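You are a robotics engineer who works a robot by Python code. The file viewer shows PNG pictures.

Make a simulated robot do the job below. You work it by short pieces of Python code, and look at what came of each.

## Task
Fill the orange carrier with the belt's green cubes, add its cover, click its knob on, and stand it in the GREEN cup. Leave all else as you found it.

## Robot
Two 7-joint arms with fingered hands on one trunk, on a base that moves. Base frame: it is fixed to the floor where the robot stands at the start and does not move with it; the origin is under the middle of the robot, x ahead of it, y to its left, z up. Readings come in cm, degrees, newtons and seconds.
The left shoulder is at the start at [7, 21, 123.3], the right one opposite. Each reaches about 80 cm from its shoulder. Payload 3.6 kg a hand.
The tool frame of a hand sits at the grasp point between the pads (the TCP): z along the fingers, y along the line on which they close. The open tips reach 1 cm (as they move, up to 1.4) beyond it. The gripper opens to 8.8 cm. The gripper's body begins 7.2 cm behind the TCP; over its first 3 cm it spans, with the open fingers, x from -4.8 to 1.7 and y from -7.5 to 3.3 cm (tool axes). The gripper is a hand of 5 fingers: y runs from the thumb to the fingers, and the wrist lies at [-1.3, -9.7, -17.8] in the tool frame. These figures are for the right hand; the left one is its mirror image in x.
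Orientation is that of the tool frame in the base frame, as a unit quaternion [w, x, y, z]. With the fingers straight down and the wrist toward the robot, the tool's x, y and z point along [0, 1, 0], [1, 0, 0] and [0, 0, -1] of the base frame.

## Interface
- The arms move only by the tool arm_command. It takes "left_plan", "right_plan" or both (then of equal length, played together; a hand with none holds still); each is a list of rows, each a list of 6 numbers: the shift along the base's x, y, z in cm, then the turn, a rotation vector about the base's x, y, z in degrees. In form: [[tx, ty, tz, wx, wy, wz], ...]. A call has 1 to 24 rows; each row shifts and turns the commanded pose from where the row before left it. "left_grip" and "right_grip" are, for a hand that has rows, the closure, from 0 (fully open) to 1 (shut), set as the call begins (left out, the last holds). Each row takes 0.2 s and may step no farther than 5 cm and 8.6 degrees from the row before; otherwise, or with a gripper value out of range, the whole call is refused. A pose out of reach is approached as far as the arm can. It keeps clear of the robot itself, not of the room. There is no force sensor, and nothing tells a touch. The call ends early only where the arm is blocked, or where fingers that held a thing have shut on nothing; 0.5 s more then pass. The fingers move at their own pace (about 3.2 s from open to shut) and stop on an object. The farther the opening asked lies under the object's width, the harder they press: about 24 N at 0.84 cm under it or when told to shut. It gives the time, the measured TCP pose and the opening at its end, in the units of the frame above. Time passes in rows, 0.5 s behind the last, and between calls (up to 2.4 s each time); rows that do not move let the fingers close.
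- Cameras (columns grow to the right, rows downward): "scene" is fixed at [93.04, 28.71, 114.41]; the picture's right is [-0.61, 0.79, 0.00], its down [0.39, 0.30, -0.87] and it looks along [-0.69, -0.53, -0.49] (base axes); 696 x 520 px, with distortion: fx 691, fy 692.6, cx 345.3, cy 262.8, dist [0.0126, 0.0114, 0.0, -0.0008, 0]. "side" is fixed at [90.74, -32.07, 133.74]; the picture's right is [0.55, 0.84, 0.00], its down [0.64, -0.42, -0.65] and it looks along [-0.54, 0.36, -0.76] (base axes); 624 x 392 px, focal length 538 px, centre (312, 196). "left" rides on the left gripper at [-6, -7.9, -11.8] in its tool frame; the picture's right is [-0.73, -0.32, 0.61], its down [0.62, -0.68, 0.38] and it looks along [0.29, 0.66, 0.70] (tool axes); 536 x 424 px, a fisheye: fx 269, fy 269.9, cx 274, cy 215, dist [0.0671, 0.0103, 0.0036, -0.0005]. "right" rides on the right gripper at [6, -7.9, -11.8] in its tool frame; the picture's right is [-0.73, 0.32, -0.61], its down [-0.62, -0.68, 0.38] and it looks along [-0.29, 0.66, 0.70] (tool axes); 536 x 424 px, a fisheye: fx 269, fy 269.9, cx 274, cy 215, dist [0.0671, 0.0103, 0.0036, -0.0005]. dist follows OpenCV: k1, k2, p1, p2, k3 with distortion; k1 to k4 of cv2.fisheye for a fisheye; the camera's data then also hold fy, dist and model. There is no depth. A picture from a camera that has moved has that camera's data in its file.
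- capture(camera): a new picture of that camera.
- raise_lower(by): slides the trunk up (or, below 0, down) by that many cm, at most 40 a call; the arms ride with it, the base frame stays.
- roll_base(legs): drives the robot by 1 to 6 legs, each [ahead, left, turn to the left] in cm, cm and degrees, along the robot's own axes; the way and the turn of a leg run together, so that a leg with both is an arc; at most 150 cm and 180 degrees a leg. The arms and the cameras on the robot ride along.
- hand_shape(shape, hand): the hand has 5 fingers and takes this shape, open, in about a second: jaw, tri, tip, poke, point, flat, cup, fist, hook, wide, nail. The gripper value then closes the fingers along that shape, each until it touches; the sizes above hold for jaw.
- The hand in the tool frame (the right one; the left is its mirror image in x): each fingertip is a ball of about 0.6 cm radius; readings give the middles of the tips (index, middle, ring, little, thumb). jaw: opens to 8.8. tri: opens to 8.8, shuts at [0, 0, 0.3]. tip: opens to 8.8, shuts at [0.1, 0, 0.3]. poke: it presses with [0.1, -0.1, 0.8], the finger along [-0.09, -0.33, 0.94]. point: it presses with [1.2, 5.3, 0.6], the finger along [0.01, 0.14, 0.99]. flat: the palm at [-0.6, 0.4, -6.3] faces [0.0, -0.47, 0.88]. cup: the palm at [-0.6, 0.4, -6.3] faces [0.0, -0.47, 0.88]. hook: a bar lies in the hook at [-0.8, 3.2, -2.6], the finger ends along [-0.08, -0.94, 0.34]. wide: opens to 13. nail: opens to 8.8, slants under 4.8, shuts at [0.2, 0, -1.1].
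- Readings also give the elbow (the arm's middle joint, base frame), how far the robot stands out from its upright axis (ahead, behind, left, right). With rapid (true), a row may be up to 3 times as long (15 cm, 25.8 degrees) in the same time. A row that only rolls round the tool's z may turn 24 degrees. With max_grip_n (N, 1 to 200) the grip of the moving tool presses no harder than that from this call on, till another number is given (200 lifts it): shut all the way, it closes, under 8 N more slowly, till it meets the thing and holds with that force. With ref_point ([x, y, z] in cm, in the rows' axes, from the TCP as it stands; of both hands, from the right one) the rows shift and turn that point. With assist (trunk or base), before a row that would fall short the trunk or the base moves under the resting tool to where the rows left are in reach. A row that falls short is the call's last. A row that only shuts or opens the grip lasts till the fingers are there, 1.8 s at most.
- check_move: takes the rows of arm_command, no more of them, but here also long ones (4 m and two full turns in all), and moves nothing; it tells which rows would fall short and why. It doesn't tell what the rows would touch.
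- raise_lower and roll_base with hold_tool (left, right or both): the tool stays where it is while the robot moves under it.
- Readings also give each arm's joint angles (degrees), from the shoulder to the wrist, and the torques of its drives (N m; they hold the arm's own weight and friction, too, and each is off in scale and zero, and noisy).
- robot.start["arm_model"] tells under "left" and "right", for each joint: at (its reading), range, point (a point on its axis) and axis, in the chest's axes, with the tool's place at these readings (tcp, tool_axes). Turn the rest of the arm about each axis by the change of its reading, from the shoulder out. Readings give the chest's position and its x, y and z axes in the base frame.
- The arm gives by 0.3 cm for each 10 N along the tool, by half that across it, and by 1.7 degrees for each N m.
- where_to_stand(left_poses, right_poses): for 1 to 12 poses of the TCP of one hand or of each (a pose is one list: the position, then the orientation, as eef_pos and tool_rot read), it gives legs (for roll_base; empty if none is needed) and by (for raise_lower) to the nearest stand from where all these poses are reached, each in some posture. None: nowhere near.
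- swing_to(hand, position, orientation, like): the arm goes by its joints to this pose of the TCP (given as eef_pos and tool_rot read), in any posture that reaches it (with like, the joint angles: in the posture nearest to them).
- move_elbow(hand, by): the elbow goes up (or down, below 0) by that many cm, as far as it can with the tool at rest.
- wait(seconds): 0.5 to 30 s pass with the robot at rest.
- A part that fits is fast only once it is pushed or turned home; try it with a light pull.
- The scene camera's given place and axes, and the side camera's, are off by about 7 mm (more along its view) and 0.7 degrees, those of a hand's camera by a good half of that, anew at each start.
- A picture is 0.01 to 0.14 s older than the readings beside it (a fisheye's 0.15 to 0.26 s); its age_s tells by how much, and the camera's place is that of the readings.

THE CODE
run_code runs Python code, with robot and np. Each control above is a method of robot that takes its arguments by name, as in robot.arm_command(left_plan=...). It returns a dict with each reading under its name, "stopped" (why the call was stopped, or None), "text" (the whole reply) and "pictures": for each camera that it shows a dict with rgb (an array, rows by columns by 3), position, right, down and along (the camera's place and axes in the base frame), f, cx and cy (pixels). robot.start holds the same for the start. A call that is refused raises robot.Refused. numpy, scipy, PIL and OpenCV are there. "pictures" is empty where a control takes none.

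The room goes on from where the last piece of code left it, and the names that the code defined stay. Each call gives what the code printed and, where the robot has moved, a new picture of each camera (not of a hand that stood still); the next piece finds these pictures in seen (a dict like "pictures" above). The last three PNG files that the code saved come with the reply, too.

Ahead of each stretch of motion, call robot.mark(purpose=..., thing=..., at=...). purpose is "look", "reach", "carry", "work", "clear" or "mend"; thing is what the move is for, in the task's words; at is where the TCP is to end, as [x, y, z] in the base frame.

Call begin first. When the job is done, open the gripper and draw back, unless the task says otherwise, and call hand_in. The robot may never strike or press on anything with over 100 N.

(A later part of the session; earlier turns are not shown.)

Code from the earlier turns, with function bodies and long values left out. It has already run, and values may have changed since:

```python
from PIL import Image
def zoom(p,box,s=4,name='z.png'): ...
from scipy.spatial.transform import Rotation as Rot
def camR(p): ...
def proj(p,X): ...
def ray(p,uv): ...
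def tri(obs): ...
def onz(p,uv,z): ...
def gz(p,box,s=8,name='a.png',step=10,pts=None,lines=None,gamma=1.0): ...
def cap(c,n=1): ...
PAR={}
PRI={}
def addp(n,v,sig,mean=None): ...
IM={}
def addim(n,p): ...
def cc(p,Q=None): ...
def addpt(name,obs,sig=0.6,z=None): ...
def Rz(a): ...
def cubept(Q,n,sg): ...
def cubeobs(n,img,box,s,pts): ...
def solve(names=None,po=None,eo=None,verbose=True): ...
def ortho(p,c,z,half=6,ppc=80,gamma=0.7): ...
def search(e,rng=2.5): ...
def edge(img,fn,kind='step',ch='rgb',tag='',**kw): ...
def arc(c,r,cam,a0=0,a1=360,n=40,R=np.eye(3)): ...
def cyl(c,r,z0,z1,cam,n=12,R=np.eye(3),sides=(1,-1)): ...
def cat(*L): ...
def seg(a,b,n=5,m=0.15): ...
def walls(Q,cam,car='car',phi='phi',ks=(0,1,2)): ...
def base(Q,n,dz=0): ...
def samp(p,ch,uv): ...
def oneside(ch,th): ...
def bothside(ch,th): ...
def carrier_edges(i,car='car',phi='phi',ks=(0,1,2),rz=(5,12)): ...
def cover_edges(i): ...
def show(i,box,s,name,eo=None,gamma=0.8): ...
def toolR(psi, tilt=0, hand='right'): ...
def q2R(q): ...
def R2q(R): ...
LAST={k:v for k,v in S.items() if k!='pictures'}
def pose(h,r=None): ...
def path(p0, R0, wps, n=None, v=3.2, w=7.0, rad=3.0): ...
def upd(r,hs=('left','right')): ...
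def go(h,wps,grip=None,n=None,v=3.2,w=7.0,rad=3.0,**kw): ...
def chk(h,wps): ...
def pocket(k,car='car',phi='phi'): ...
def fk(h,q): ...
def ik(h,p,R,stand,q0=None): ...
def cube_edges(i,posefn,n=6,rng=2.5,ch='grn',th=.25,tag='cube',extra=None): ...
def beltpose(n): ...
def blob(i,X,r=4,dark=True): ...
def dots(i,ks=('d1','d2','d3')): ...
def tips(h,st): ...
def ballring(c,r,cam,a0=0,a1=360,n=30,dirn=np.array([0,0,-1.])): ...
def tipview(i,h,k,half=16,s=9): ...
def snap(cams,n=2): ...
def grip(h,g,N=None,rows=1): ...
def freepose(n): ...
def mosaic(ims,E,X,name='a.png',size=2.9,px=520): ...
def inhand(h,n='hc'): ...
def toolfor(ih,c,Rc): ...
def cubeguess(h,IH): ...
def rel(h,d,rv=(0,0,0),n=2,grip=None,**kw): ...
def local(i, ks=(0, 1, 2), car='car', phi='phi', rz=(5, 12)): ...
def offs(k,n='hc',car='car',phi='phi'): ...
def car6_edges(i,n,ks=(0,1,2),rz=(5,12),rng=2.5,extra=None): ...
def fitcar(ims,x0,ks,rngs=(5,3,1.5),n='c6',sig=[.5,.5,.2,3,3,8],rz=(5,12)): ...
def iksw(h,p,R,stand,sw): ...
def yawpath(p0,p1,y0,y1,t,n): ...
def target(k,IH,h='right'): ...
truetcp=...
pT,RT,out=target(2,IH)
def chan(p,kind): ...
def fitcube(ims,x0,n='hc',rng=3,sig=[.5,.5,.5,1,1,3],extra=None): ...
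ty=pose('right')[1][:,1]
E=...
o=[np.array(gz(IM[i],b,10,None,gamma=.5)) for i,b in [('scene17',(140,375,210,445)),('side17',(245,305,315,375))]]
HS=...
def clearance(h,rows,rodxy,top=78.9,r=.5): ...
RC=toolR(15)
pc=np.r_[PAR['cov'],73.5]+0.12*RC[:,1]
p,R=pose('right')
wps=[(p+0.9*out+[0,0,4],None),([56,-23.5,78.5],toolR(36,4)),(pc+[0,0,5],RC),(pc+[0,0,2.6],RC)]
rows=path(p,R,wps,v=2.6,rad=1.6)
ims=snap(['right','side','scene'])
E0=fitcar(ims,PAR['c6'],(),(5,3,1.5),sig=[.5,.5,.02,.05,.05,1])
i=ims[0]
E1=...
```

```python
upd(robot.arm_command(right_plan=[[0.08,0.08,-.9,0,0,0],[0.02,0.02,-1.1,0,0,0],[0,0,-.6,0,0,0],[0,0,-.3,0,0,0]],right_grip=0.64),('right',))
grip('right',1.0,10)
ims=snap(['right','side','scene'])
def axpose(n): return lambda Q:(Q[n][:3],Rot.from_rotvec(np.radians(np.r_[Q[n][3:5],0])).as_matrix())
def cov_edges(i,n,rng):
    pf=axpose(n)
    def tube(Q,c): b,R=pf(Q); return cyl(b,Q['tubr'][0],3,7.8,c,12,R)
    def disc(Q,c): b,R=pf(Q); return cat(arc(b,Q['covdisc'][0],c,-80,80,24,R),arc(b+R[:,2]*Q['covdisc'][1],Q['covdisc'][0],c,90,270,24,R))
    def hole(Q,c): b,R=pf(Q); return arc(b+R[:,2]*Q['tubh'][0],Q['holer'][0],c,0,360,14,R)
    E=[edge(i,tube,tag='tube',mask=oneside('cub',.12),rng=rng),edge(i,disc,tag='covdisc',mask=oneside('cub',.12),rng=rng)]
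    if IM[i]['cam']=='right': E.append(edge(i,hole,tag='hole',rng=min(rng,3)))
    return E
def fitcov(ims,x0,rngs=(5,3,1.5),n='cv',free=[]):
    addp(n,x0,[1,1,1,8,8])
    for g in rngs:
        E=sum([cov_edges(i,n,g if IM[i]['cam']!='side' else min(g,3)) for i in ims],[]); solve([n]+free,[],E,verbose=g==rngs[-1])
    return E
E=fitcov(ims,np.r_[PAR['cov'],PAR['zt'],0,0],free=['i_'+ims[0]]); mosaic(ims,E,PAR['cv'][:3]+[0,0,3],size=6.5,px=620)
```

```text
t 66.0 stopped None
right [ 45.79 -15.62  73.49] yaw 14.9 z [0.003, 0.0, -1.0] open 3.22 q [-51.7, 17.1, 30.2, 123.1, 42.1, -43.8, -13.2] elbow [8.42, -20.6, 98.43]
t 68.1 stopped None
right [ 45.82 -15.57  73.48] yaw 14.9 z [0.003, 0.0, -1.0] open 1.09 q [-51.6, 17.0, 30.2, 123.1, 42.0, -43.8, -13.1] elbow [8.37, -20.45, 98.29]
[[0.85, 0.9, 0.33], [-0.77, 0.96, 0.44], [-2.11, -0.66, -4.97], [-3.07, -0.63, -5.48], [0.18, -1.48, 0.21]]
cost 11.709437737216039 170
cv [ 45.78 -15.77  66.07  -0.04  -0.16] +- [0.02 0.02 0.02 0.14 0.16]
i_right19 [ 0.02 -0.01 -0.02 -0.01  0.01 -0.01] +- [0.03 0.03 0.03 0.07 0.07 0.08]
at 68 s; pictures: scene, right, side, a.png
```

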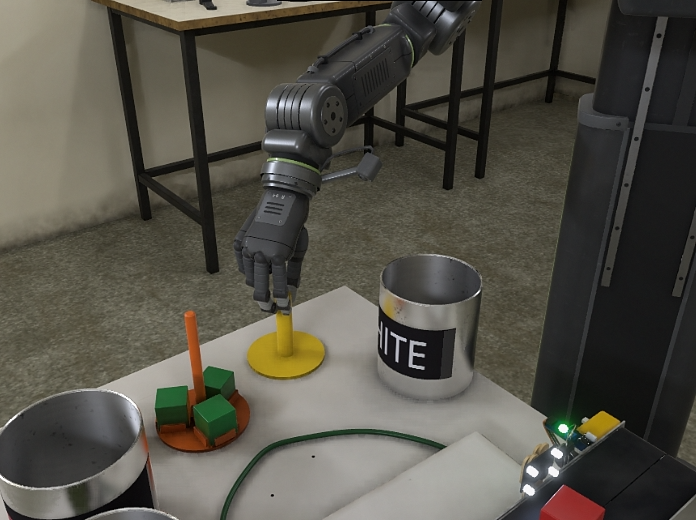

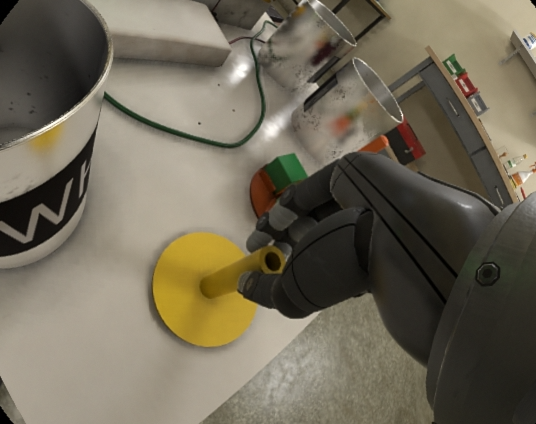

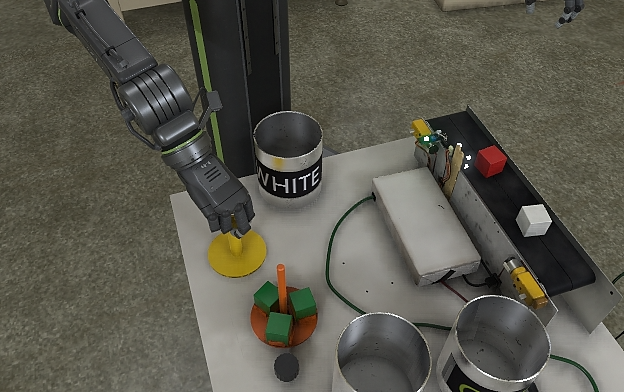

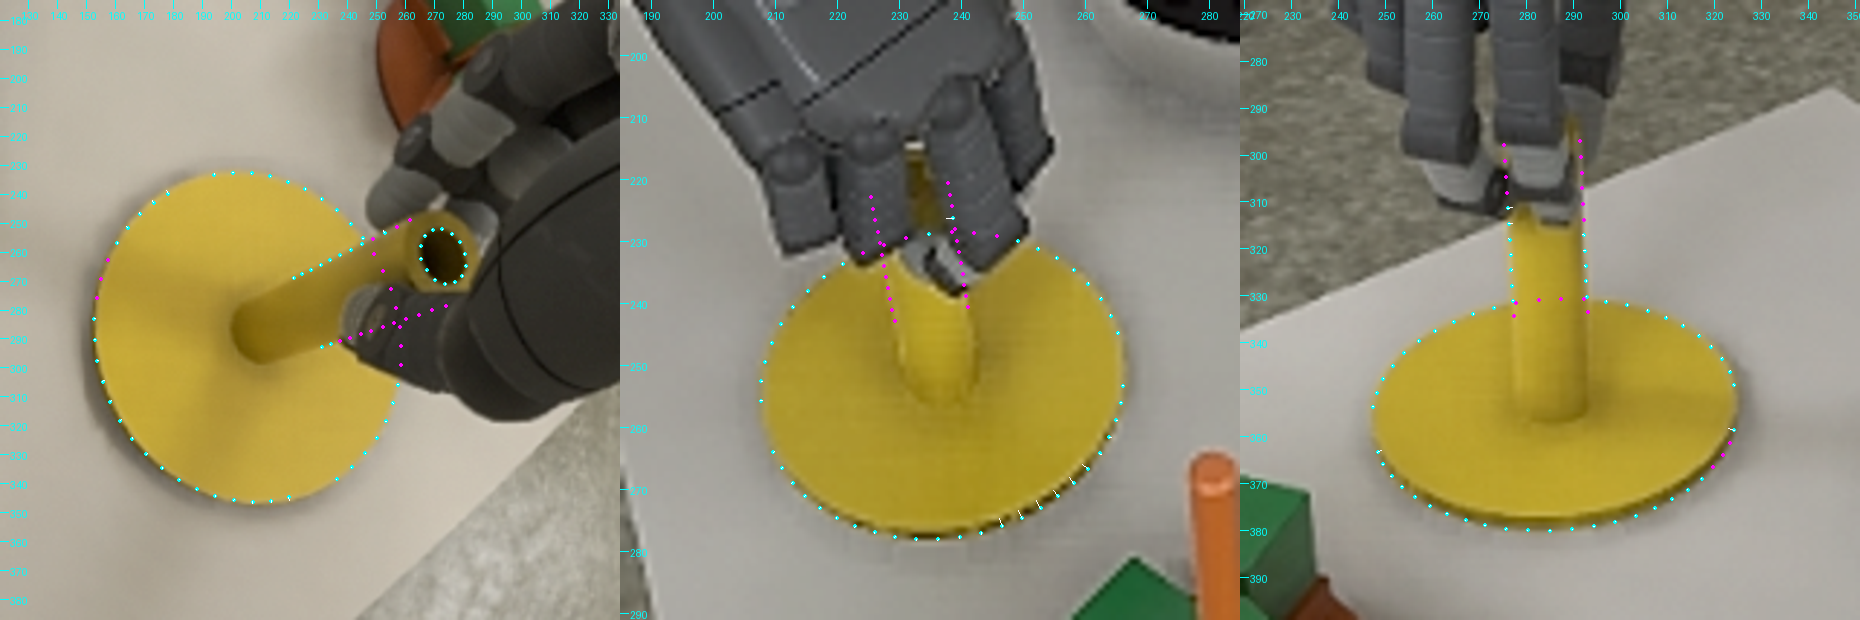

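```python
ROD=np.r_[PAR['c6'][:3]]+freepose('c6')(PAR)[1][:,2]*PAR['rodh'][0]; print(ROD)
p,R=pose('right'); off=p-PAR['cv'][:3]; pT=ROD+off
wps=[(p+[0,0,6],None),([49.5,p[1],pT[2]+3],None),(pT+[0,0,3],None),(pT+[0,0,1.1],None)]
rows=path(p,R,wps,v=2.4,rad=2.2); c=robot.check_move(right_plan=rows)['text']; print(c)
if c.startswith('every'):
    robot.mark(purpose='carry',thing='cover',at=[float(x) for x in pT-[0,0,9.3]])
    upd(robot.arm_command(right_plan=rows),('right',)); print(LAST['chest position'])
    ims=snap(['right','side','scene'])
    def placecam(i,carks=(),use_dots=('d1','d2','d3'),rz=(4.5,9)):
        n='i_'+i; PAR[n]=np.zeros(6); PRI[n]=(np.zeros(6),np.array([.12]*3+[.12]*3))
        for g in(5,3,1.5):
            E=car6_edges(i,'c6',carks,rz,rng=g,extra=lambda p,m,n:(samp(p,'cub',m+2.5*n)<3)&(samp(p,'cub',m-2.5*n)<3)); po=[]
            for k in use_dots:
                X=np.r_[PAR[k][:2],PAR['zt']]; m,d=blob(i,X)
                if np.linalg.norm(d)<g: po.append((i,lambda Q,X=X:X,m,.3,k))
            solve([n],po,E,verbose=g==1.5)
        return E,po
    E0,po=placecam(ims[0]); print(len(po))
    E=fitcov(ims,np.r_[truetcp(ims[0])[0]-off,0,0]); print('hole minus rod',PAR['cv'][:3]-ROD)
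    mosaic(ims,E+E0,PAR['cv'][:3]+[0,0,0],size=7.5,px=620)
```

```text
[ 58.82 -15.32  78.76]
every row is in reach
right fingertips at the last pose, as now bent (base frame): [[59.6, -14.2, 86.8], [60.1, -15.7, 86.7], [58.9, -17.4, 92.1], [59.0, -18.3, 92.6], [57.5, -15.5, 86.9]]
t 72.0 stopped None
right [ 58.92 -15.35  86.97] yaw 14.9 z [0.002, 0.003, -1.0] open 1.05 q [-39.5, 46.6, 36.6, 126.3, 50.0, -63.3, 12.0] elbow [22.33, -29.19, 101.32]
[11.07, 13.73, 118.22]
cost 1.5340715416376318 34
i_right20 [-0.07  0.06 -0.01 -0.04 -0.03  0.01] +- [0.07 0.06 0.07 0.1  0.1  0.1 ]
3
cost 9.328767156048741 158
cv [ 58.73 -15.34  79.78   0.75   0.57] +- [0.01 0.01 0.01 0.11 0.13]
hole minus rod [-0.09 -0.02  1.02]
at 72 s; pictures: scene, right, side, a.png
```

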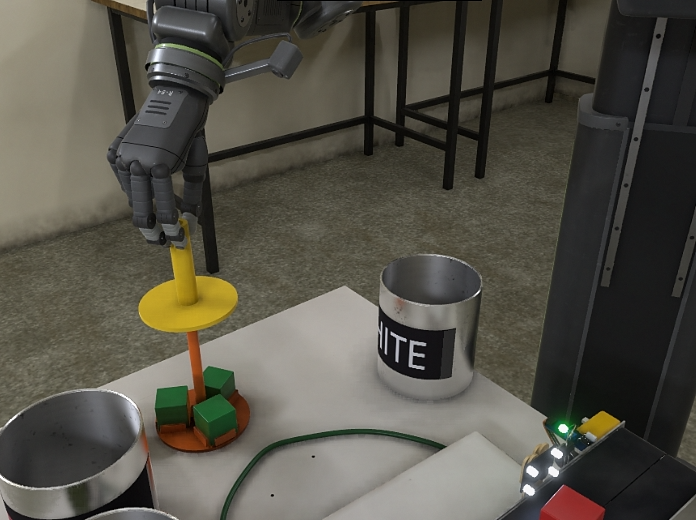

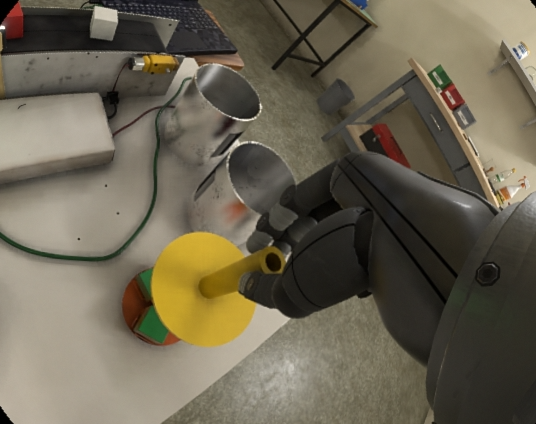

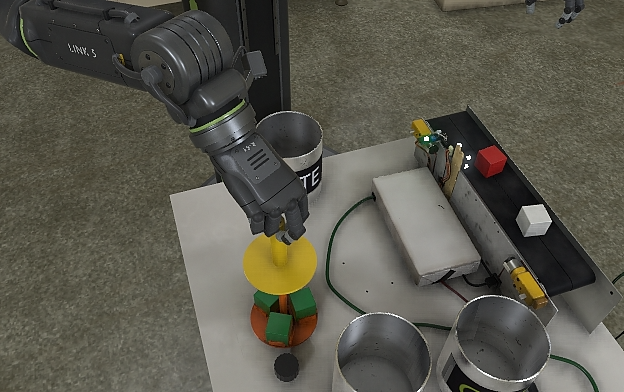

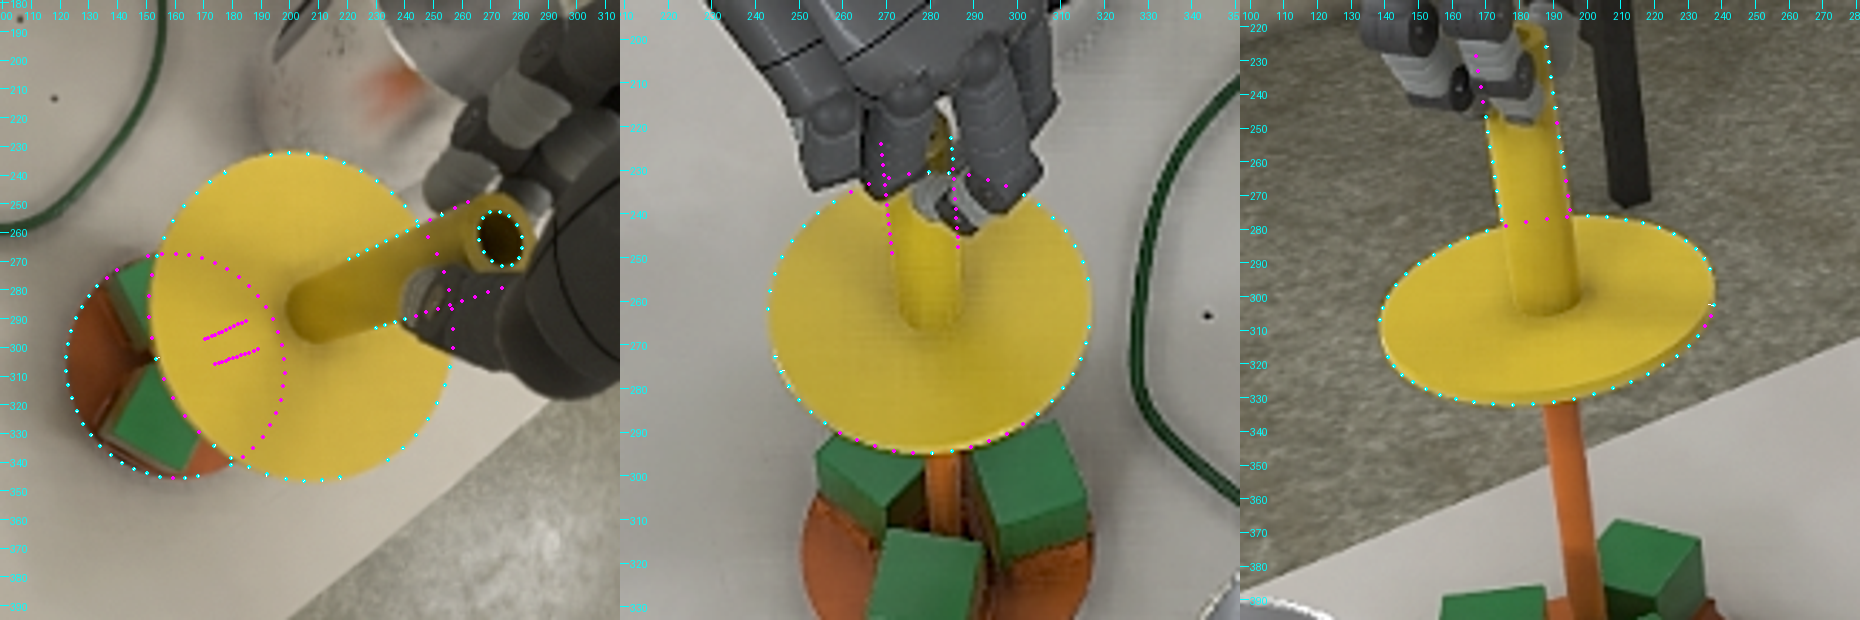

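```python
cv0=PAR['cv'].copy()
fitcov(ims[1:],cv0,(2,1.5),n='cvb'); print(PAR['cvb'][:3]-ROD)
addp('c6b',PAR['c6'],[.5,.5,.01,.02,.02,1])
Eb=sum([car6_edges(i,'c6b',(),(8.5,12.3),rng=1.5)[:1] for i in ['side18','scene18','side19','scene19']],[]); solve(['c6b'],[],Eb); print(PAR['c6b'][:3]+freepose('c6b')(PAR)[1][:,2]*PAR['rodh'][0])
def relabout(h,pt,d,rv,n=3,**kw):
    # shift the point pt by d and turn about it
    p=pose(h)[0]; dd=np.array(d)+Rot.from_rotvec(np.radians(rv)).apply(p-pt)-(p-pt); return rel(h,dd,rv,n,**kw)
relabout('right',cv0[:3],[0.08,0.02,-0.8],[-0.65,-0.45,0])
ims=snap(['right','side','scene']); E0,po=placecam(ims[0])
E=fitcov(ims,cv0+[.08,.02,-.8,-.65,-.45],(3,2,1.5)); print('hole minus rod',PAR['cv'][:3]-ROD)
fitcov(ims[1:],PAR['cv'],(2,1.5),n='cvb'); print(PAR['cvb'][:3]-ROD)
```

```text
cost 5.25659090857451 98
cvb [ 58.72 -15.34  79.78   0.58   0.77] +- [0.02 0.02 0.02 0.21 0.22]
[-0.09 -0.02  1.02]
cost 5.428461357372571 102
c6b [ 58.78 -15.36  66.12  -0.06   0.16  76.69] +- [0.01 0.01 0.01 0.02 0.02 1.  ]
[ 58.82 -15.35  78.76]
t 73.2 stopped None
right [ 58.87 -15.1   86.32] yaw 14.9 z [0.011, -0.011, -1.0] open 1.05 q [-39.1, 46.2, 34.9, 126.2, 47.8, -62.5, 12.4] elbow [22.45, -29.3, 100.97]
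cost 1.2283576751779823 33
i_right21 [-0.05  0.03 -0.01 -0.05 -0.01  0.03] +- [0.07 0.06 0.07 0.1  0.1  0.1 ]
cost 10.963509476033975 164
cv [ 58.82 -15.2   79.07   0.14   0.06] +- [0.01 0.01 0.01 0.11 0.13]
hole minus rod [-0.    0.12  0.31]
cost 6.93797949521049 105
cvb [ 58.83 -15.2   79.09  -0.     0.33] +- [0.02 0.02 0.02 0.21 0.21]
[0.02 0.13 0.33]
at 73 s; pictures: scene, right, side
```

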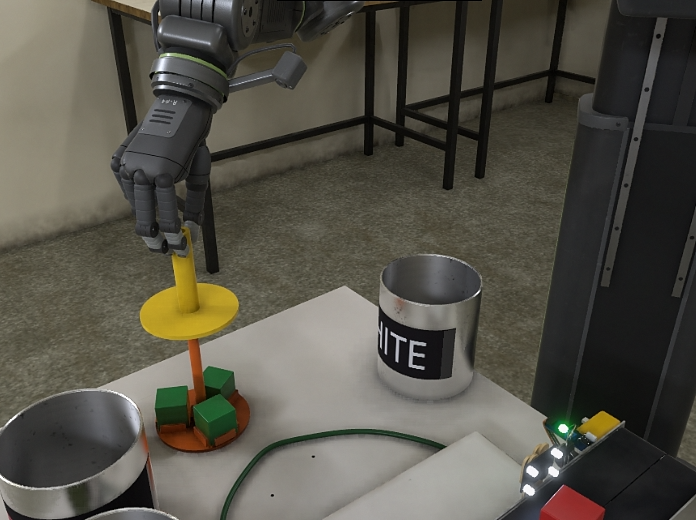

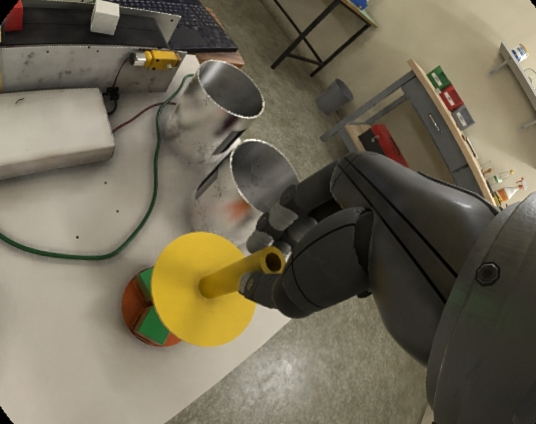

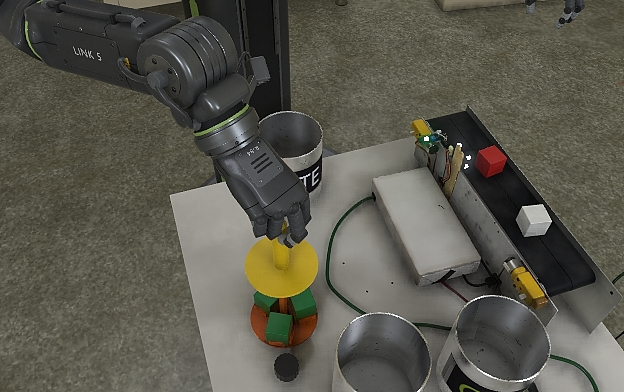

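```python
ROD[1]=-15.335
cv0=PAR['cv'].copy()
rel('right',[0,-0.13,-0.15],n=1)
ims=snap(['right','side','scene']); E0,po=placecam(ims[0])
E=fitcov(ims,cv0+[0,-.13,-.15,0,0],(3,2,1.5)); d=PAR['cv'][:3]-ROD; print('hole minus rod',d)
if np.linalg.norm(d[:2])<0.1:
    cv0=PAR['cv'].copy()
    upd(robot.arm_command(right_plan=[[float(-d[0]*.6),float(-d[1]*.6),-.2,0,0,0],[0,0,-.25,0,0,0],[0,0,-.35,0,0,0]]),('right',)); print(LAST['right_joint torques'],LAST['right_fingertips'])
    ims=snap(['right','side','scene']); E0,po=placecam(ims[0])
    E=fitcov(ims,cv0+[0,0,-.7,0,0],(5,3,1.5)); d=PAR['cv'][:3]-ROD; print('hole minus rod',d,'tcp-cover',truetcp(ims[0])[0]-PAR['cv'][:3],off)
mosaic(ims,E+E0,PAR['cv'][:3]+[0,0,0],size=7.5,px=620)
```

```text
t 74.0 stopped None
right [ 59.   -15.15  86.14] yaw 14.9 z [0.011, -0.011, -1.0] open 1.04 q [-39.1, 46.2, 34.8, 125.8, 47.9, -62.2, 12.1] elbow [22.45, -29.3, 100.97]
cost 0.8961855573328261 33
i_right22 [-0.02  0.03  0.02 -0.01 -0.   -0.01] +- [0.06 0.06 0.07 0.1  0.1  0.09]
cost 14.63258774822643 158
cv [ 58.93 -15.54  78.89  -1.46  -0.46] +- [0.01 0.01 0.01 0.12 0.14]
hole minus rod [ 0.12 -0.21  0.13]
at 74 s; pictures: scene, side, a.png
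```

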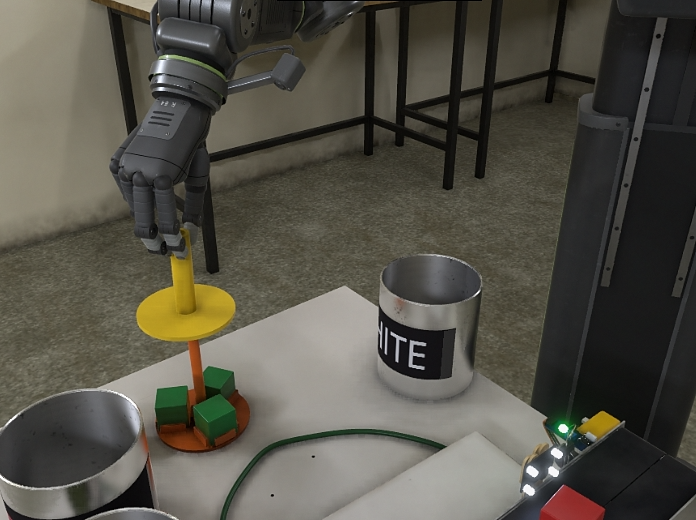

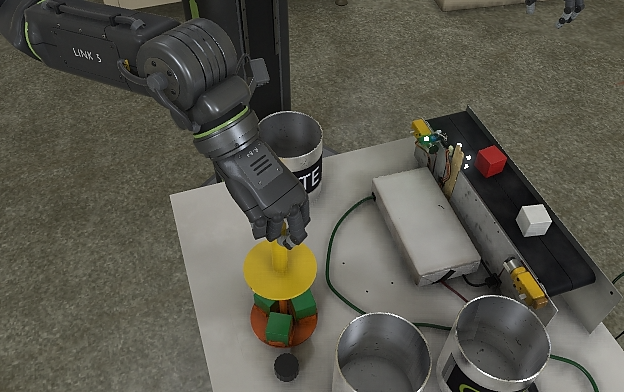

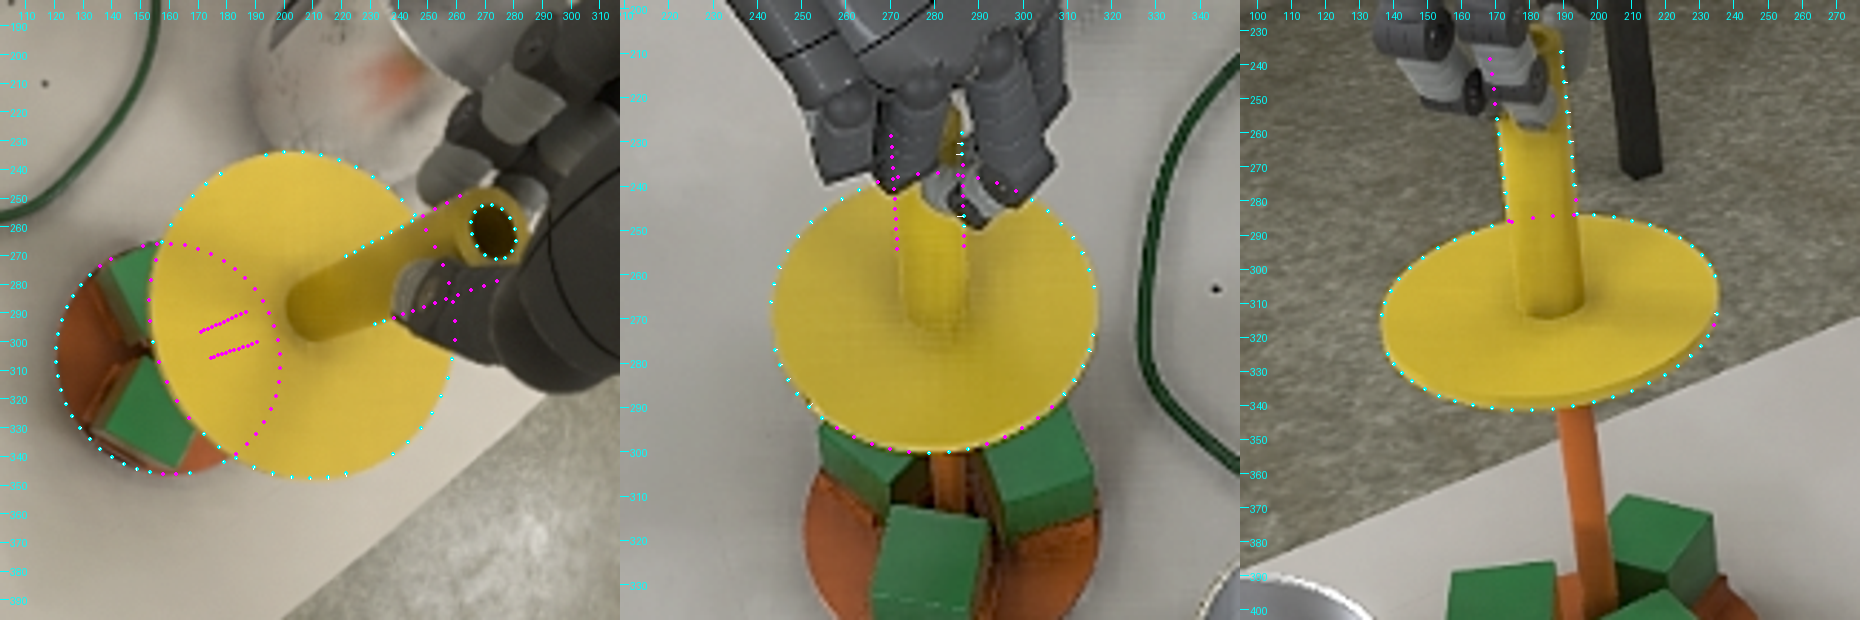

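```python
print(LAST['right_fingertips'],IM['right21']['st']['right_fingertips'],IM['right20']['st']['right_fingertips'],sep='\n')
print(LAST['right_joint torques'],IM['right21']['st']['right_joint torques'])
o=[]
for i,xy in [('left4',PAR['car']),('scene18',ROD[:2]),('side18',ROD[:2]),('right15',np.array([58.98,-15.56])),('right10',np.array([58.96,-15.5]))]:
    C=cc(i); X=np.r_[xy,78.76]; u,v=proj(C,X)[0].astype(int); hh=int(1.0*C['f']/np.linalg.norm(C['position']-X))
    o.append(np.array(gz(C,(u-hh,v-hh,u+hh,v+hh),200/hh,None,0,pts=np.vstack([arc(X,.38,C['position'],n=14)[0],arc(X-[0,0,.12],.48,C['position'],-90,90,8)[0]])).resize((400,400))))
Image.fromarray(np.hstack(o)).save('a.png')
Image.fromarray(np.hstack([np.array(gz(IM[i],(225,215,305,315),6,None,gamma=.6)) for i in ['right19','right20','right21','right22']])).save('b.png')
```

```text
[[0.67, 0.86, 0.39], [-0.69, 0.88, 0.29], [-2.03, -0.31, -5.42], [-3.13, -0.46, -5.94], [-0.02, -1.41, 0.25]]
[[0.67, 0.86, 0.39], [-0.7, 1.02, 0.31], [-2.03, -0.31, -5.42], [-3.13, -0.46, -5.94], [-0.03, -1.45, 0.13]]
[[0.67, 0.86, 0.39], [-0.7, 1.02, 0.31], [-2.03, -0.31, -5.42], [-3.13, -0.46, -5.94], [-0.03, -1.45, 0.13]]
[1.25, 6.05, 4.08, 3.9, -0.08, 0.58, 0.04] [1.31, 6.14, 4.11, 3.61, -0.05, 0.6, 0.01]
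at 74 s; pictures: a.png, b.png
```

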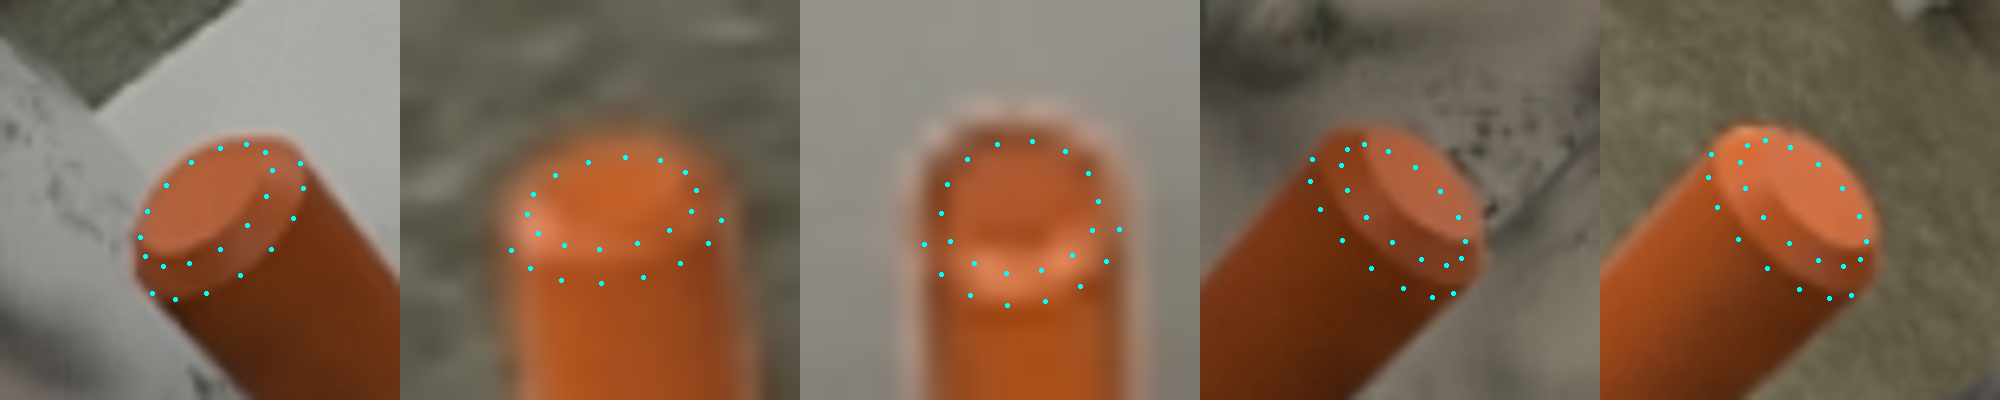

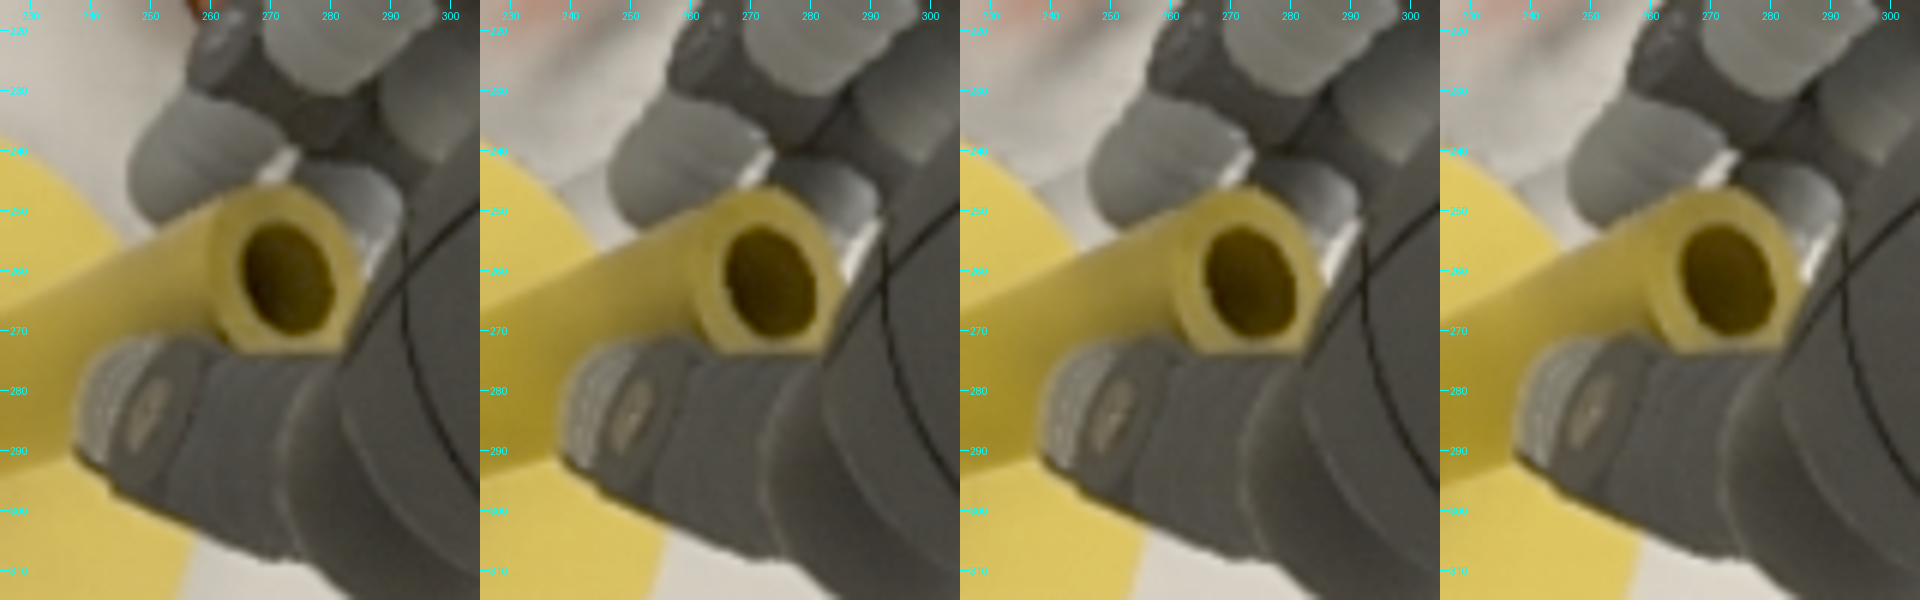

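```python
ROD[2]=78.87
for k in range(2):
    ims=snap(['right','side','scene'],1); E0,po=placecam(ims[0])
    E=fitcov(ims,PAR['cv'],(3,2,1.5)); d=PAR['cv'][:3]-ROD; print('hole minus rod',d, IM[ims[0]]['read'].get('t'))
addp('c6b',PAR['c6'],[.5,.5,.05,2,2,1])
Eb=sum([car6_edges(i,'c6b',(),(4.5,8.5) if 'scene' in i else (3,4.5),rng=1.5) for i in ims[1:]],[]); solve(['c6b'],[],Eb)
a=np.hstack([IM[i]['rgb'][270:460,130:260] for i in ['scene20','scene21','scene22',ims[2]]]); Image.fromarray(a).resize((a.shape[1]*4,a.shape[0]*4),Image.BICUBIC).save('a.png')
```

```text
cost 0.9845320219132071 34
i_right23 [-0.02  0.03  0.03 -0.   -0.01 -0.01] +- [0.06 0.06 0.06 0.1  0.1  0.09]
cost 14.439657556934732 159
cv [ 58.93 -15.54  78.89  -1.5   -0.49] +- [0.01 0.01 0.01 0.12 0.14]
hole minus rod [ 0.12 -0.21  0.02] None
cost 0.8974614415799812 33
i_right24 [-0.02  0.03  0.03 -0.01 -0.   -0.01] +- [0.06 0.06 0.07 0.1  0.1  0.1 ]
cost 14.205666806258458 156
cv [ 58.93 -15.55  78.89  -1.48  -0.46] +- [0.01 0.01 0.01 0.12 0.14]
hole minus rod [ 0.12 -0.21  0.02] None
cost 3.285993655469025 88
c6b [ 58.79 -15.31  66.13   0.1    0.03  76.69] +- [0.02 0.02 0.03 0.43 0.31 1.  ]
at 74 s; pictures: none, as the robot has not moved
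```

```python
cv0=PAR['cv'].copy()
relabout('right',cv0[:3],[-0.10,0.17,0.08],[1.3,0.45,0],n=2)
ims=snap(['right','side','scene']); E0,po=placecam(ims[0])
E=fitcov(ims,cv0+[-.1,.17,.08,1.3,.45],(4,2,1.5)); d=PAR['cv'][:3]-ROD; print('hole minus rod',d)
print(LAST['right_fingertips'])
```

```text
t 74.8 stopped None
right [ 58.87 -15.25  86.31] yaw 15.0 z [0.0, 0.007, -1.0] open 0.96 q [-39.4, 46.1, 35.5, 125.4, 49.6, -62.1, 11.5] elbow [22.24, -29.15, 101.05]
cost 1.9657053845665888 33
i_right25 [-0.07  0.15 -0.01 -0.08 -0.04 -0.03] +- [0.06 0.06 0.06 0.1  0.1  0.1 ]
cost 16.627757014963162 152
cv [ 58.89 -15.57  78.88  -0.54  -1.28] +- [0.01 0.01 0.01 0.14 0.15]
hole minus rod [ 0.07 -0.23  0.01]
[[0.67, 0.86, 0.39], [-0.76, 0.92, 0.33], [-2.03, -0.31, -5.42], [-3.13, -0.46, -5.94], [-0.02, -1.41, 0.25]]
at 75 s; pictures: scene, side
```

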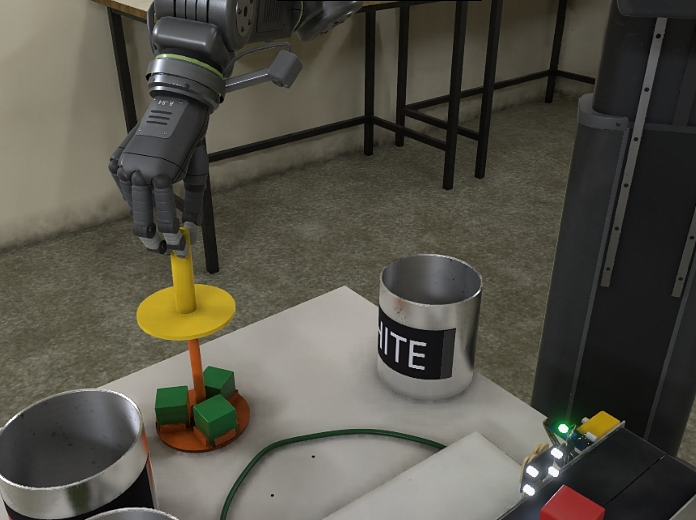

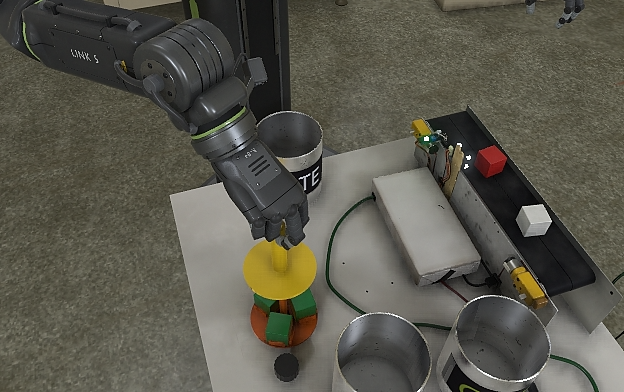

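```python
robot.mark(purpose='mend',thing='cover',at=[58.85,-15.2,86.7])
cv0=PAR['cv'].copy()
rel('right',[0,0,0.42],n=3)
ims=snap(['right','side','scene']); E0,po=placecam(ims[0])
E=fitcov(ims,cv0+[-.05,.15,.4,0,0],(6,4,2,1.5)); d=PAR['cv'][:3]-ROD; print('hole minus rod',d,truetcp(ims[0])[0])
print(LAST['right_fingertips'])
mosaic(ims,E+E0,PAR['cv'][:3]+[0,0,2],size=7.5,px=620)
Image.fromarray(np.hstack([np.array(gz(IM[i],(225,215,305,315),6,None,gamma=.6)) for i in ['right19','right22','right25',ims[0]]])).save('b.png')
```

```text
t 75.7 stopped None
right [ 58.84 -15.26  86.6 ] yaw 15.0 z [0.003, 0.008, -1.0] open 0.96 q [-39.5, 46.2, 36.2, 125.8, 50.1, -62.5, 11.6] elbow [22.41, -29.28, 101.4]
cost 1.2727270074118524 34
i_right26 [-0.05  0.01  0.02 -0.02 -0.    0.04] +- [0.07 0.06 0.06 0.1  0.1  0.1 ]
cost 10.995508336959585 157
cv [ 58.95 -15.55  79.33  -0.86  -1.47] +- [0.01 0.01 0.01 0.12 0.14]
hole minus rod [ 0.14 -0.21  0.46] [ 58.82 -15.24  86.55]
[[0.67, 0.86, 0.39], [-0.76, 0.92, 0.33], [-2.03, -0.31, -5.42], [-3.13, -0.46, -5.94], [-0.02, -1.41, 0.25]]
at 76 s; pictures: scene, right, side, a.png, b.png
```

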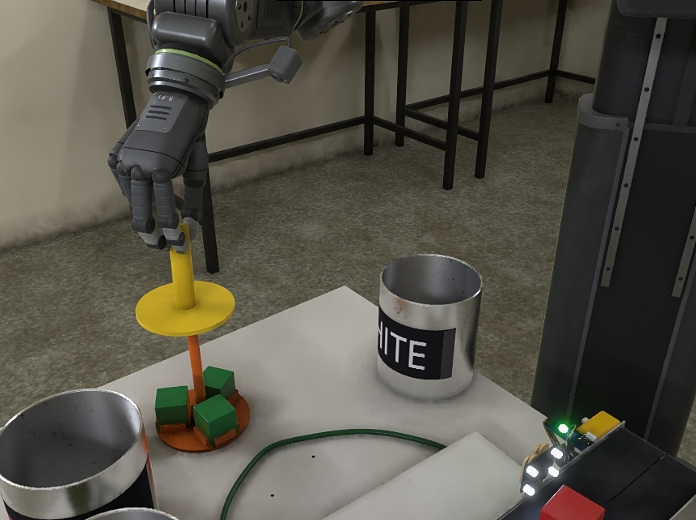

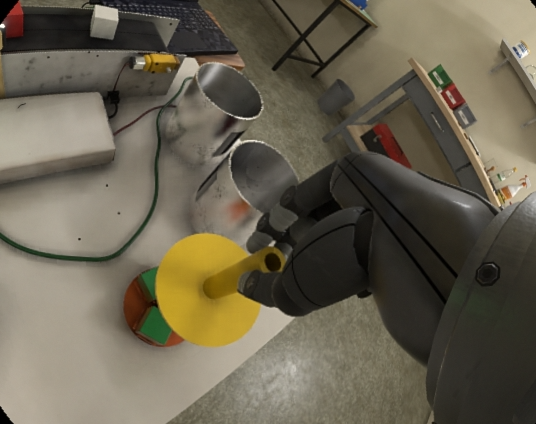

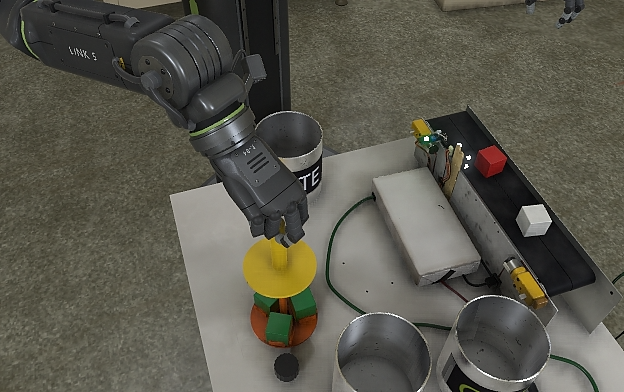

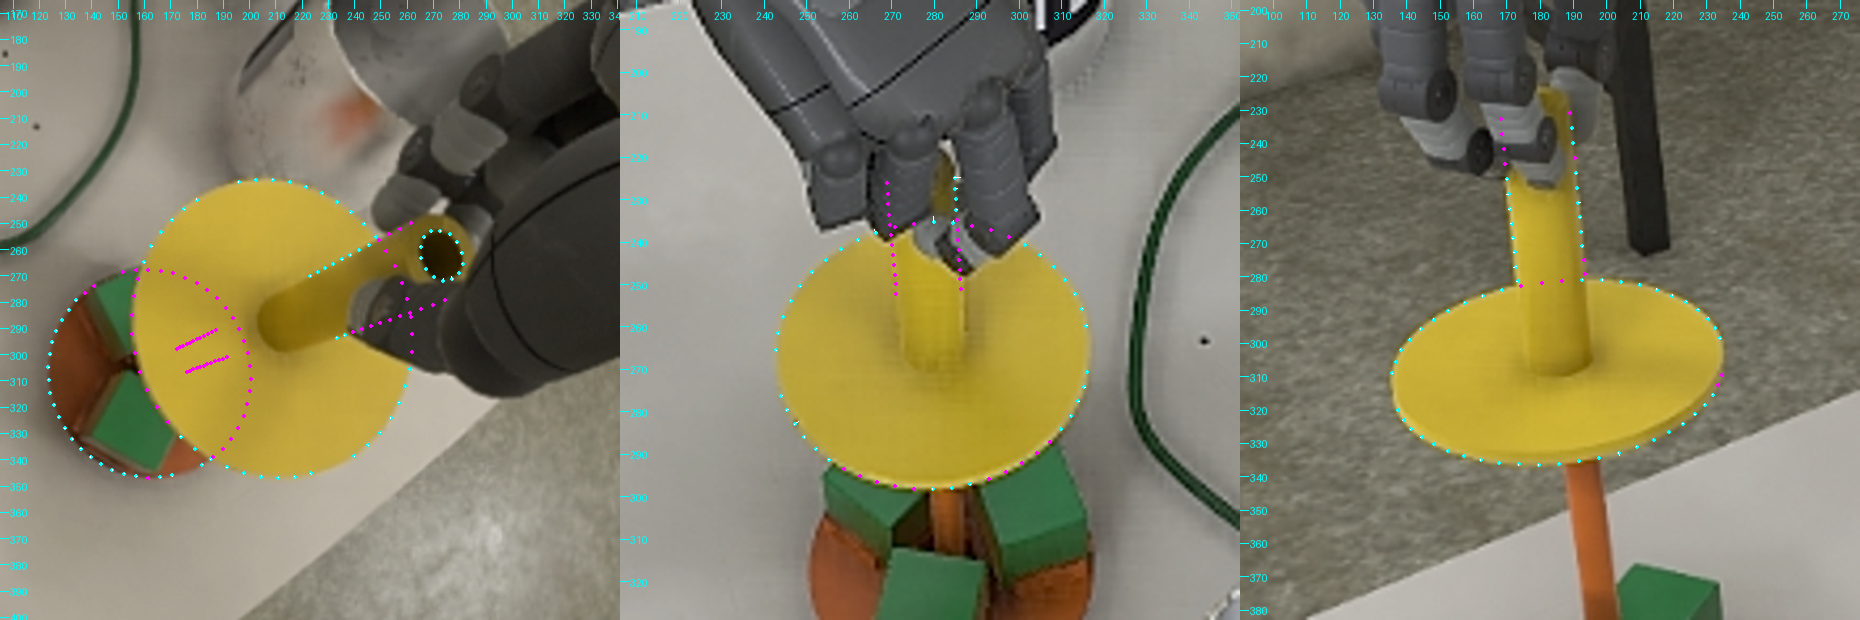

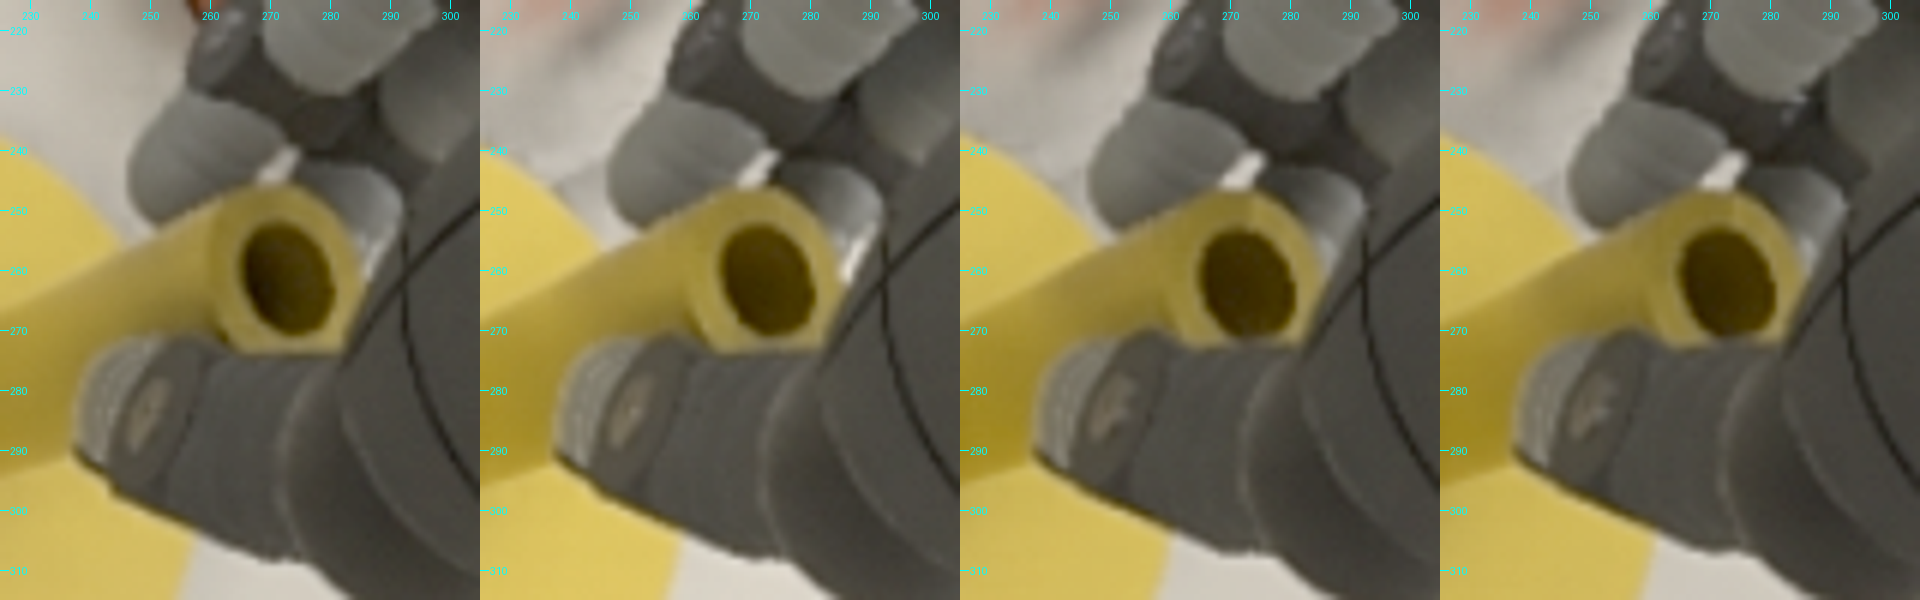

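```python
robot.mark(purpose='carry',thing='cover',at=[58.9,-15.2,76.9])
def covstep(d,rv=(0,0,0),n=3):
    global ims,E,E0
    cv0=PAR['cv'].copy(); relabout('right',cv0[:3],d,rv,n=n)
    ims=snap(['right','side','scene']); E0,po=placecam(ims[0])
    E=fitcov(ims,cv0+np.r_[d,rv[:2]],(6,4,2,1.5)); dd=PAR['cv'][:3]-ROD; print('hole minus rod',dd,'tcp-cover',truetcp(ims[0])[0]-PAR['cv'][:3]); return dd
d=covstep([-0.13,0.20,-0.12],[0.8,1.3,0])
```

```text
t 76.6 stopped None
right [ 58.93 -15.15  86.54] yaw 15.0 z [-0.02, 0.023, -1.0] open 1.04 q [-38.9, 47.1, 35.8, 124.8, 51.8, -63.2, 11.7] elbow [22.78, -29.57, 101.37]
cost 2.034031446467225 32
i_right27 [ 0.06  0.12  0.08 -0.08  0.07 -0.03] +- [0.07 0.06 0.07 0.1  0.1  0.1 ]
cost 18.316644825340944 154
cv [ 58.79 -15.48  79.3   -0.34   0.76] +- [0.01 0.01 0.01 0.12 0.14]
hole minus rod [-0.03 -0.14  0.43] tcp-cover [0.17 0.16 7.17]
at 77 s; pictures: scene, side
```

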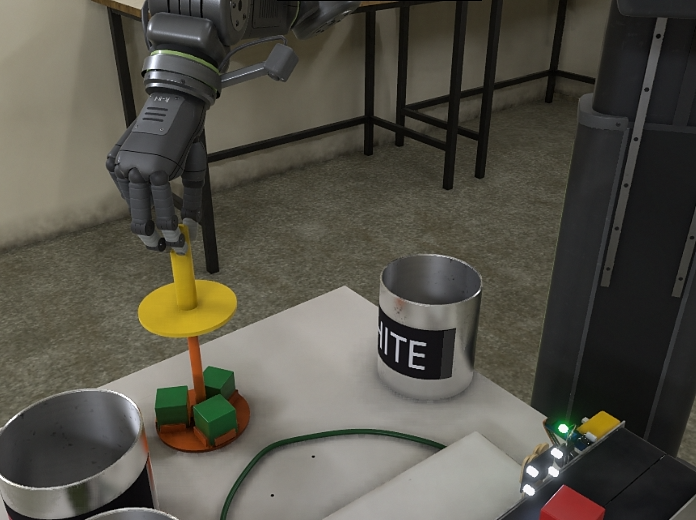

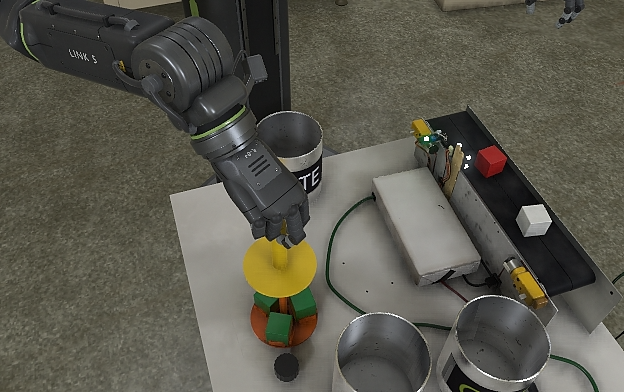

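```python
d=covstep([0.02,0.11,-0.22],n=2)
fitcov(ims[1:],PAR['cv'],(2,1.5),n='cvb'); print(PAR['cvb'][:3]-ROD)
```

```text
t 77.2 stopped None
right [ 58.82 -15.18  86.34] yaw 15.0 z [-0.022, 0.024, -0.999] open 1.0 q [-38.8, 46.9, 35.5, 124.7, 51.6, -62.9, 11.6] elbow [22.73, -29.31, 101.49]
cost 2.457955983549859 32
i_right28 [-0.12 -0.03 -0.07 -0.03 -0.05  0.09] +- [0.07 0.06 0.07 0.1  0.1  0.1 ]
cost 11.25691784742767 163
cv [ 58.78 -15.31  79.12  -0.29   0.82] +- [0.01 0.01 0.01 0.11 0.13]
hole minus rod [-0.04  0.03  0.25] tcp-cover [-0.07  0.24  7.2 ]
cost 5.273182871828593 101
cvb [ 58.78 -15.29  79.13  -0.41   1.07] +- [0.02 0.02 0.02 0.21 0.21]
[-0.03  0.04  0.26]
at 77 s; pictures: scene, side
```

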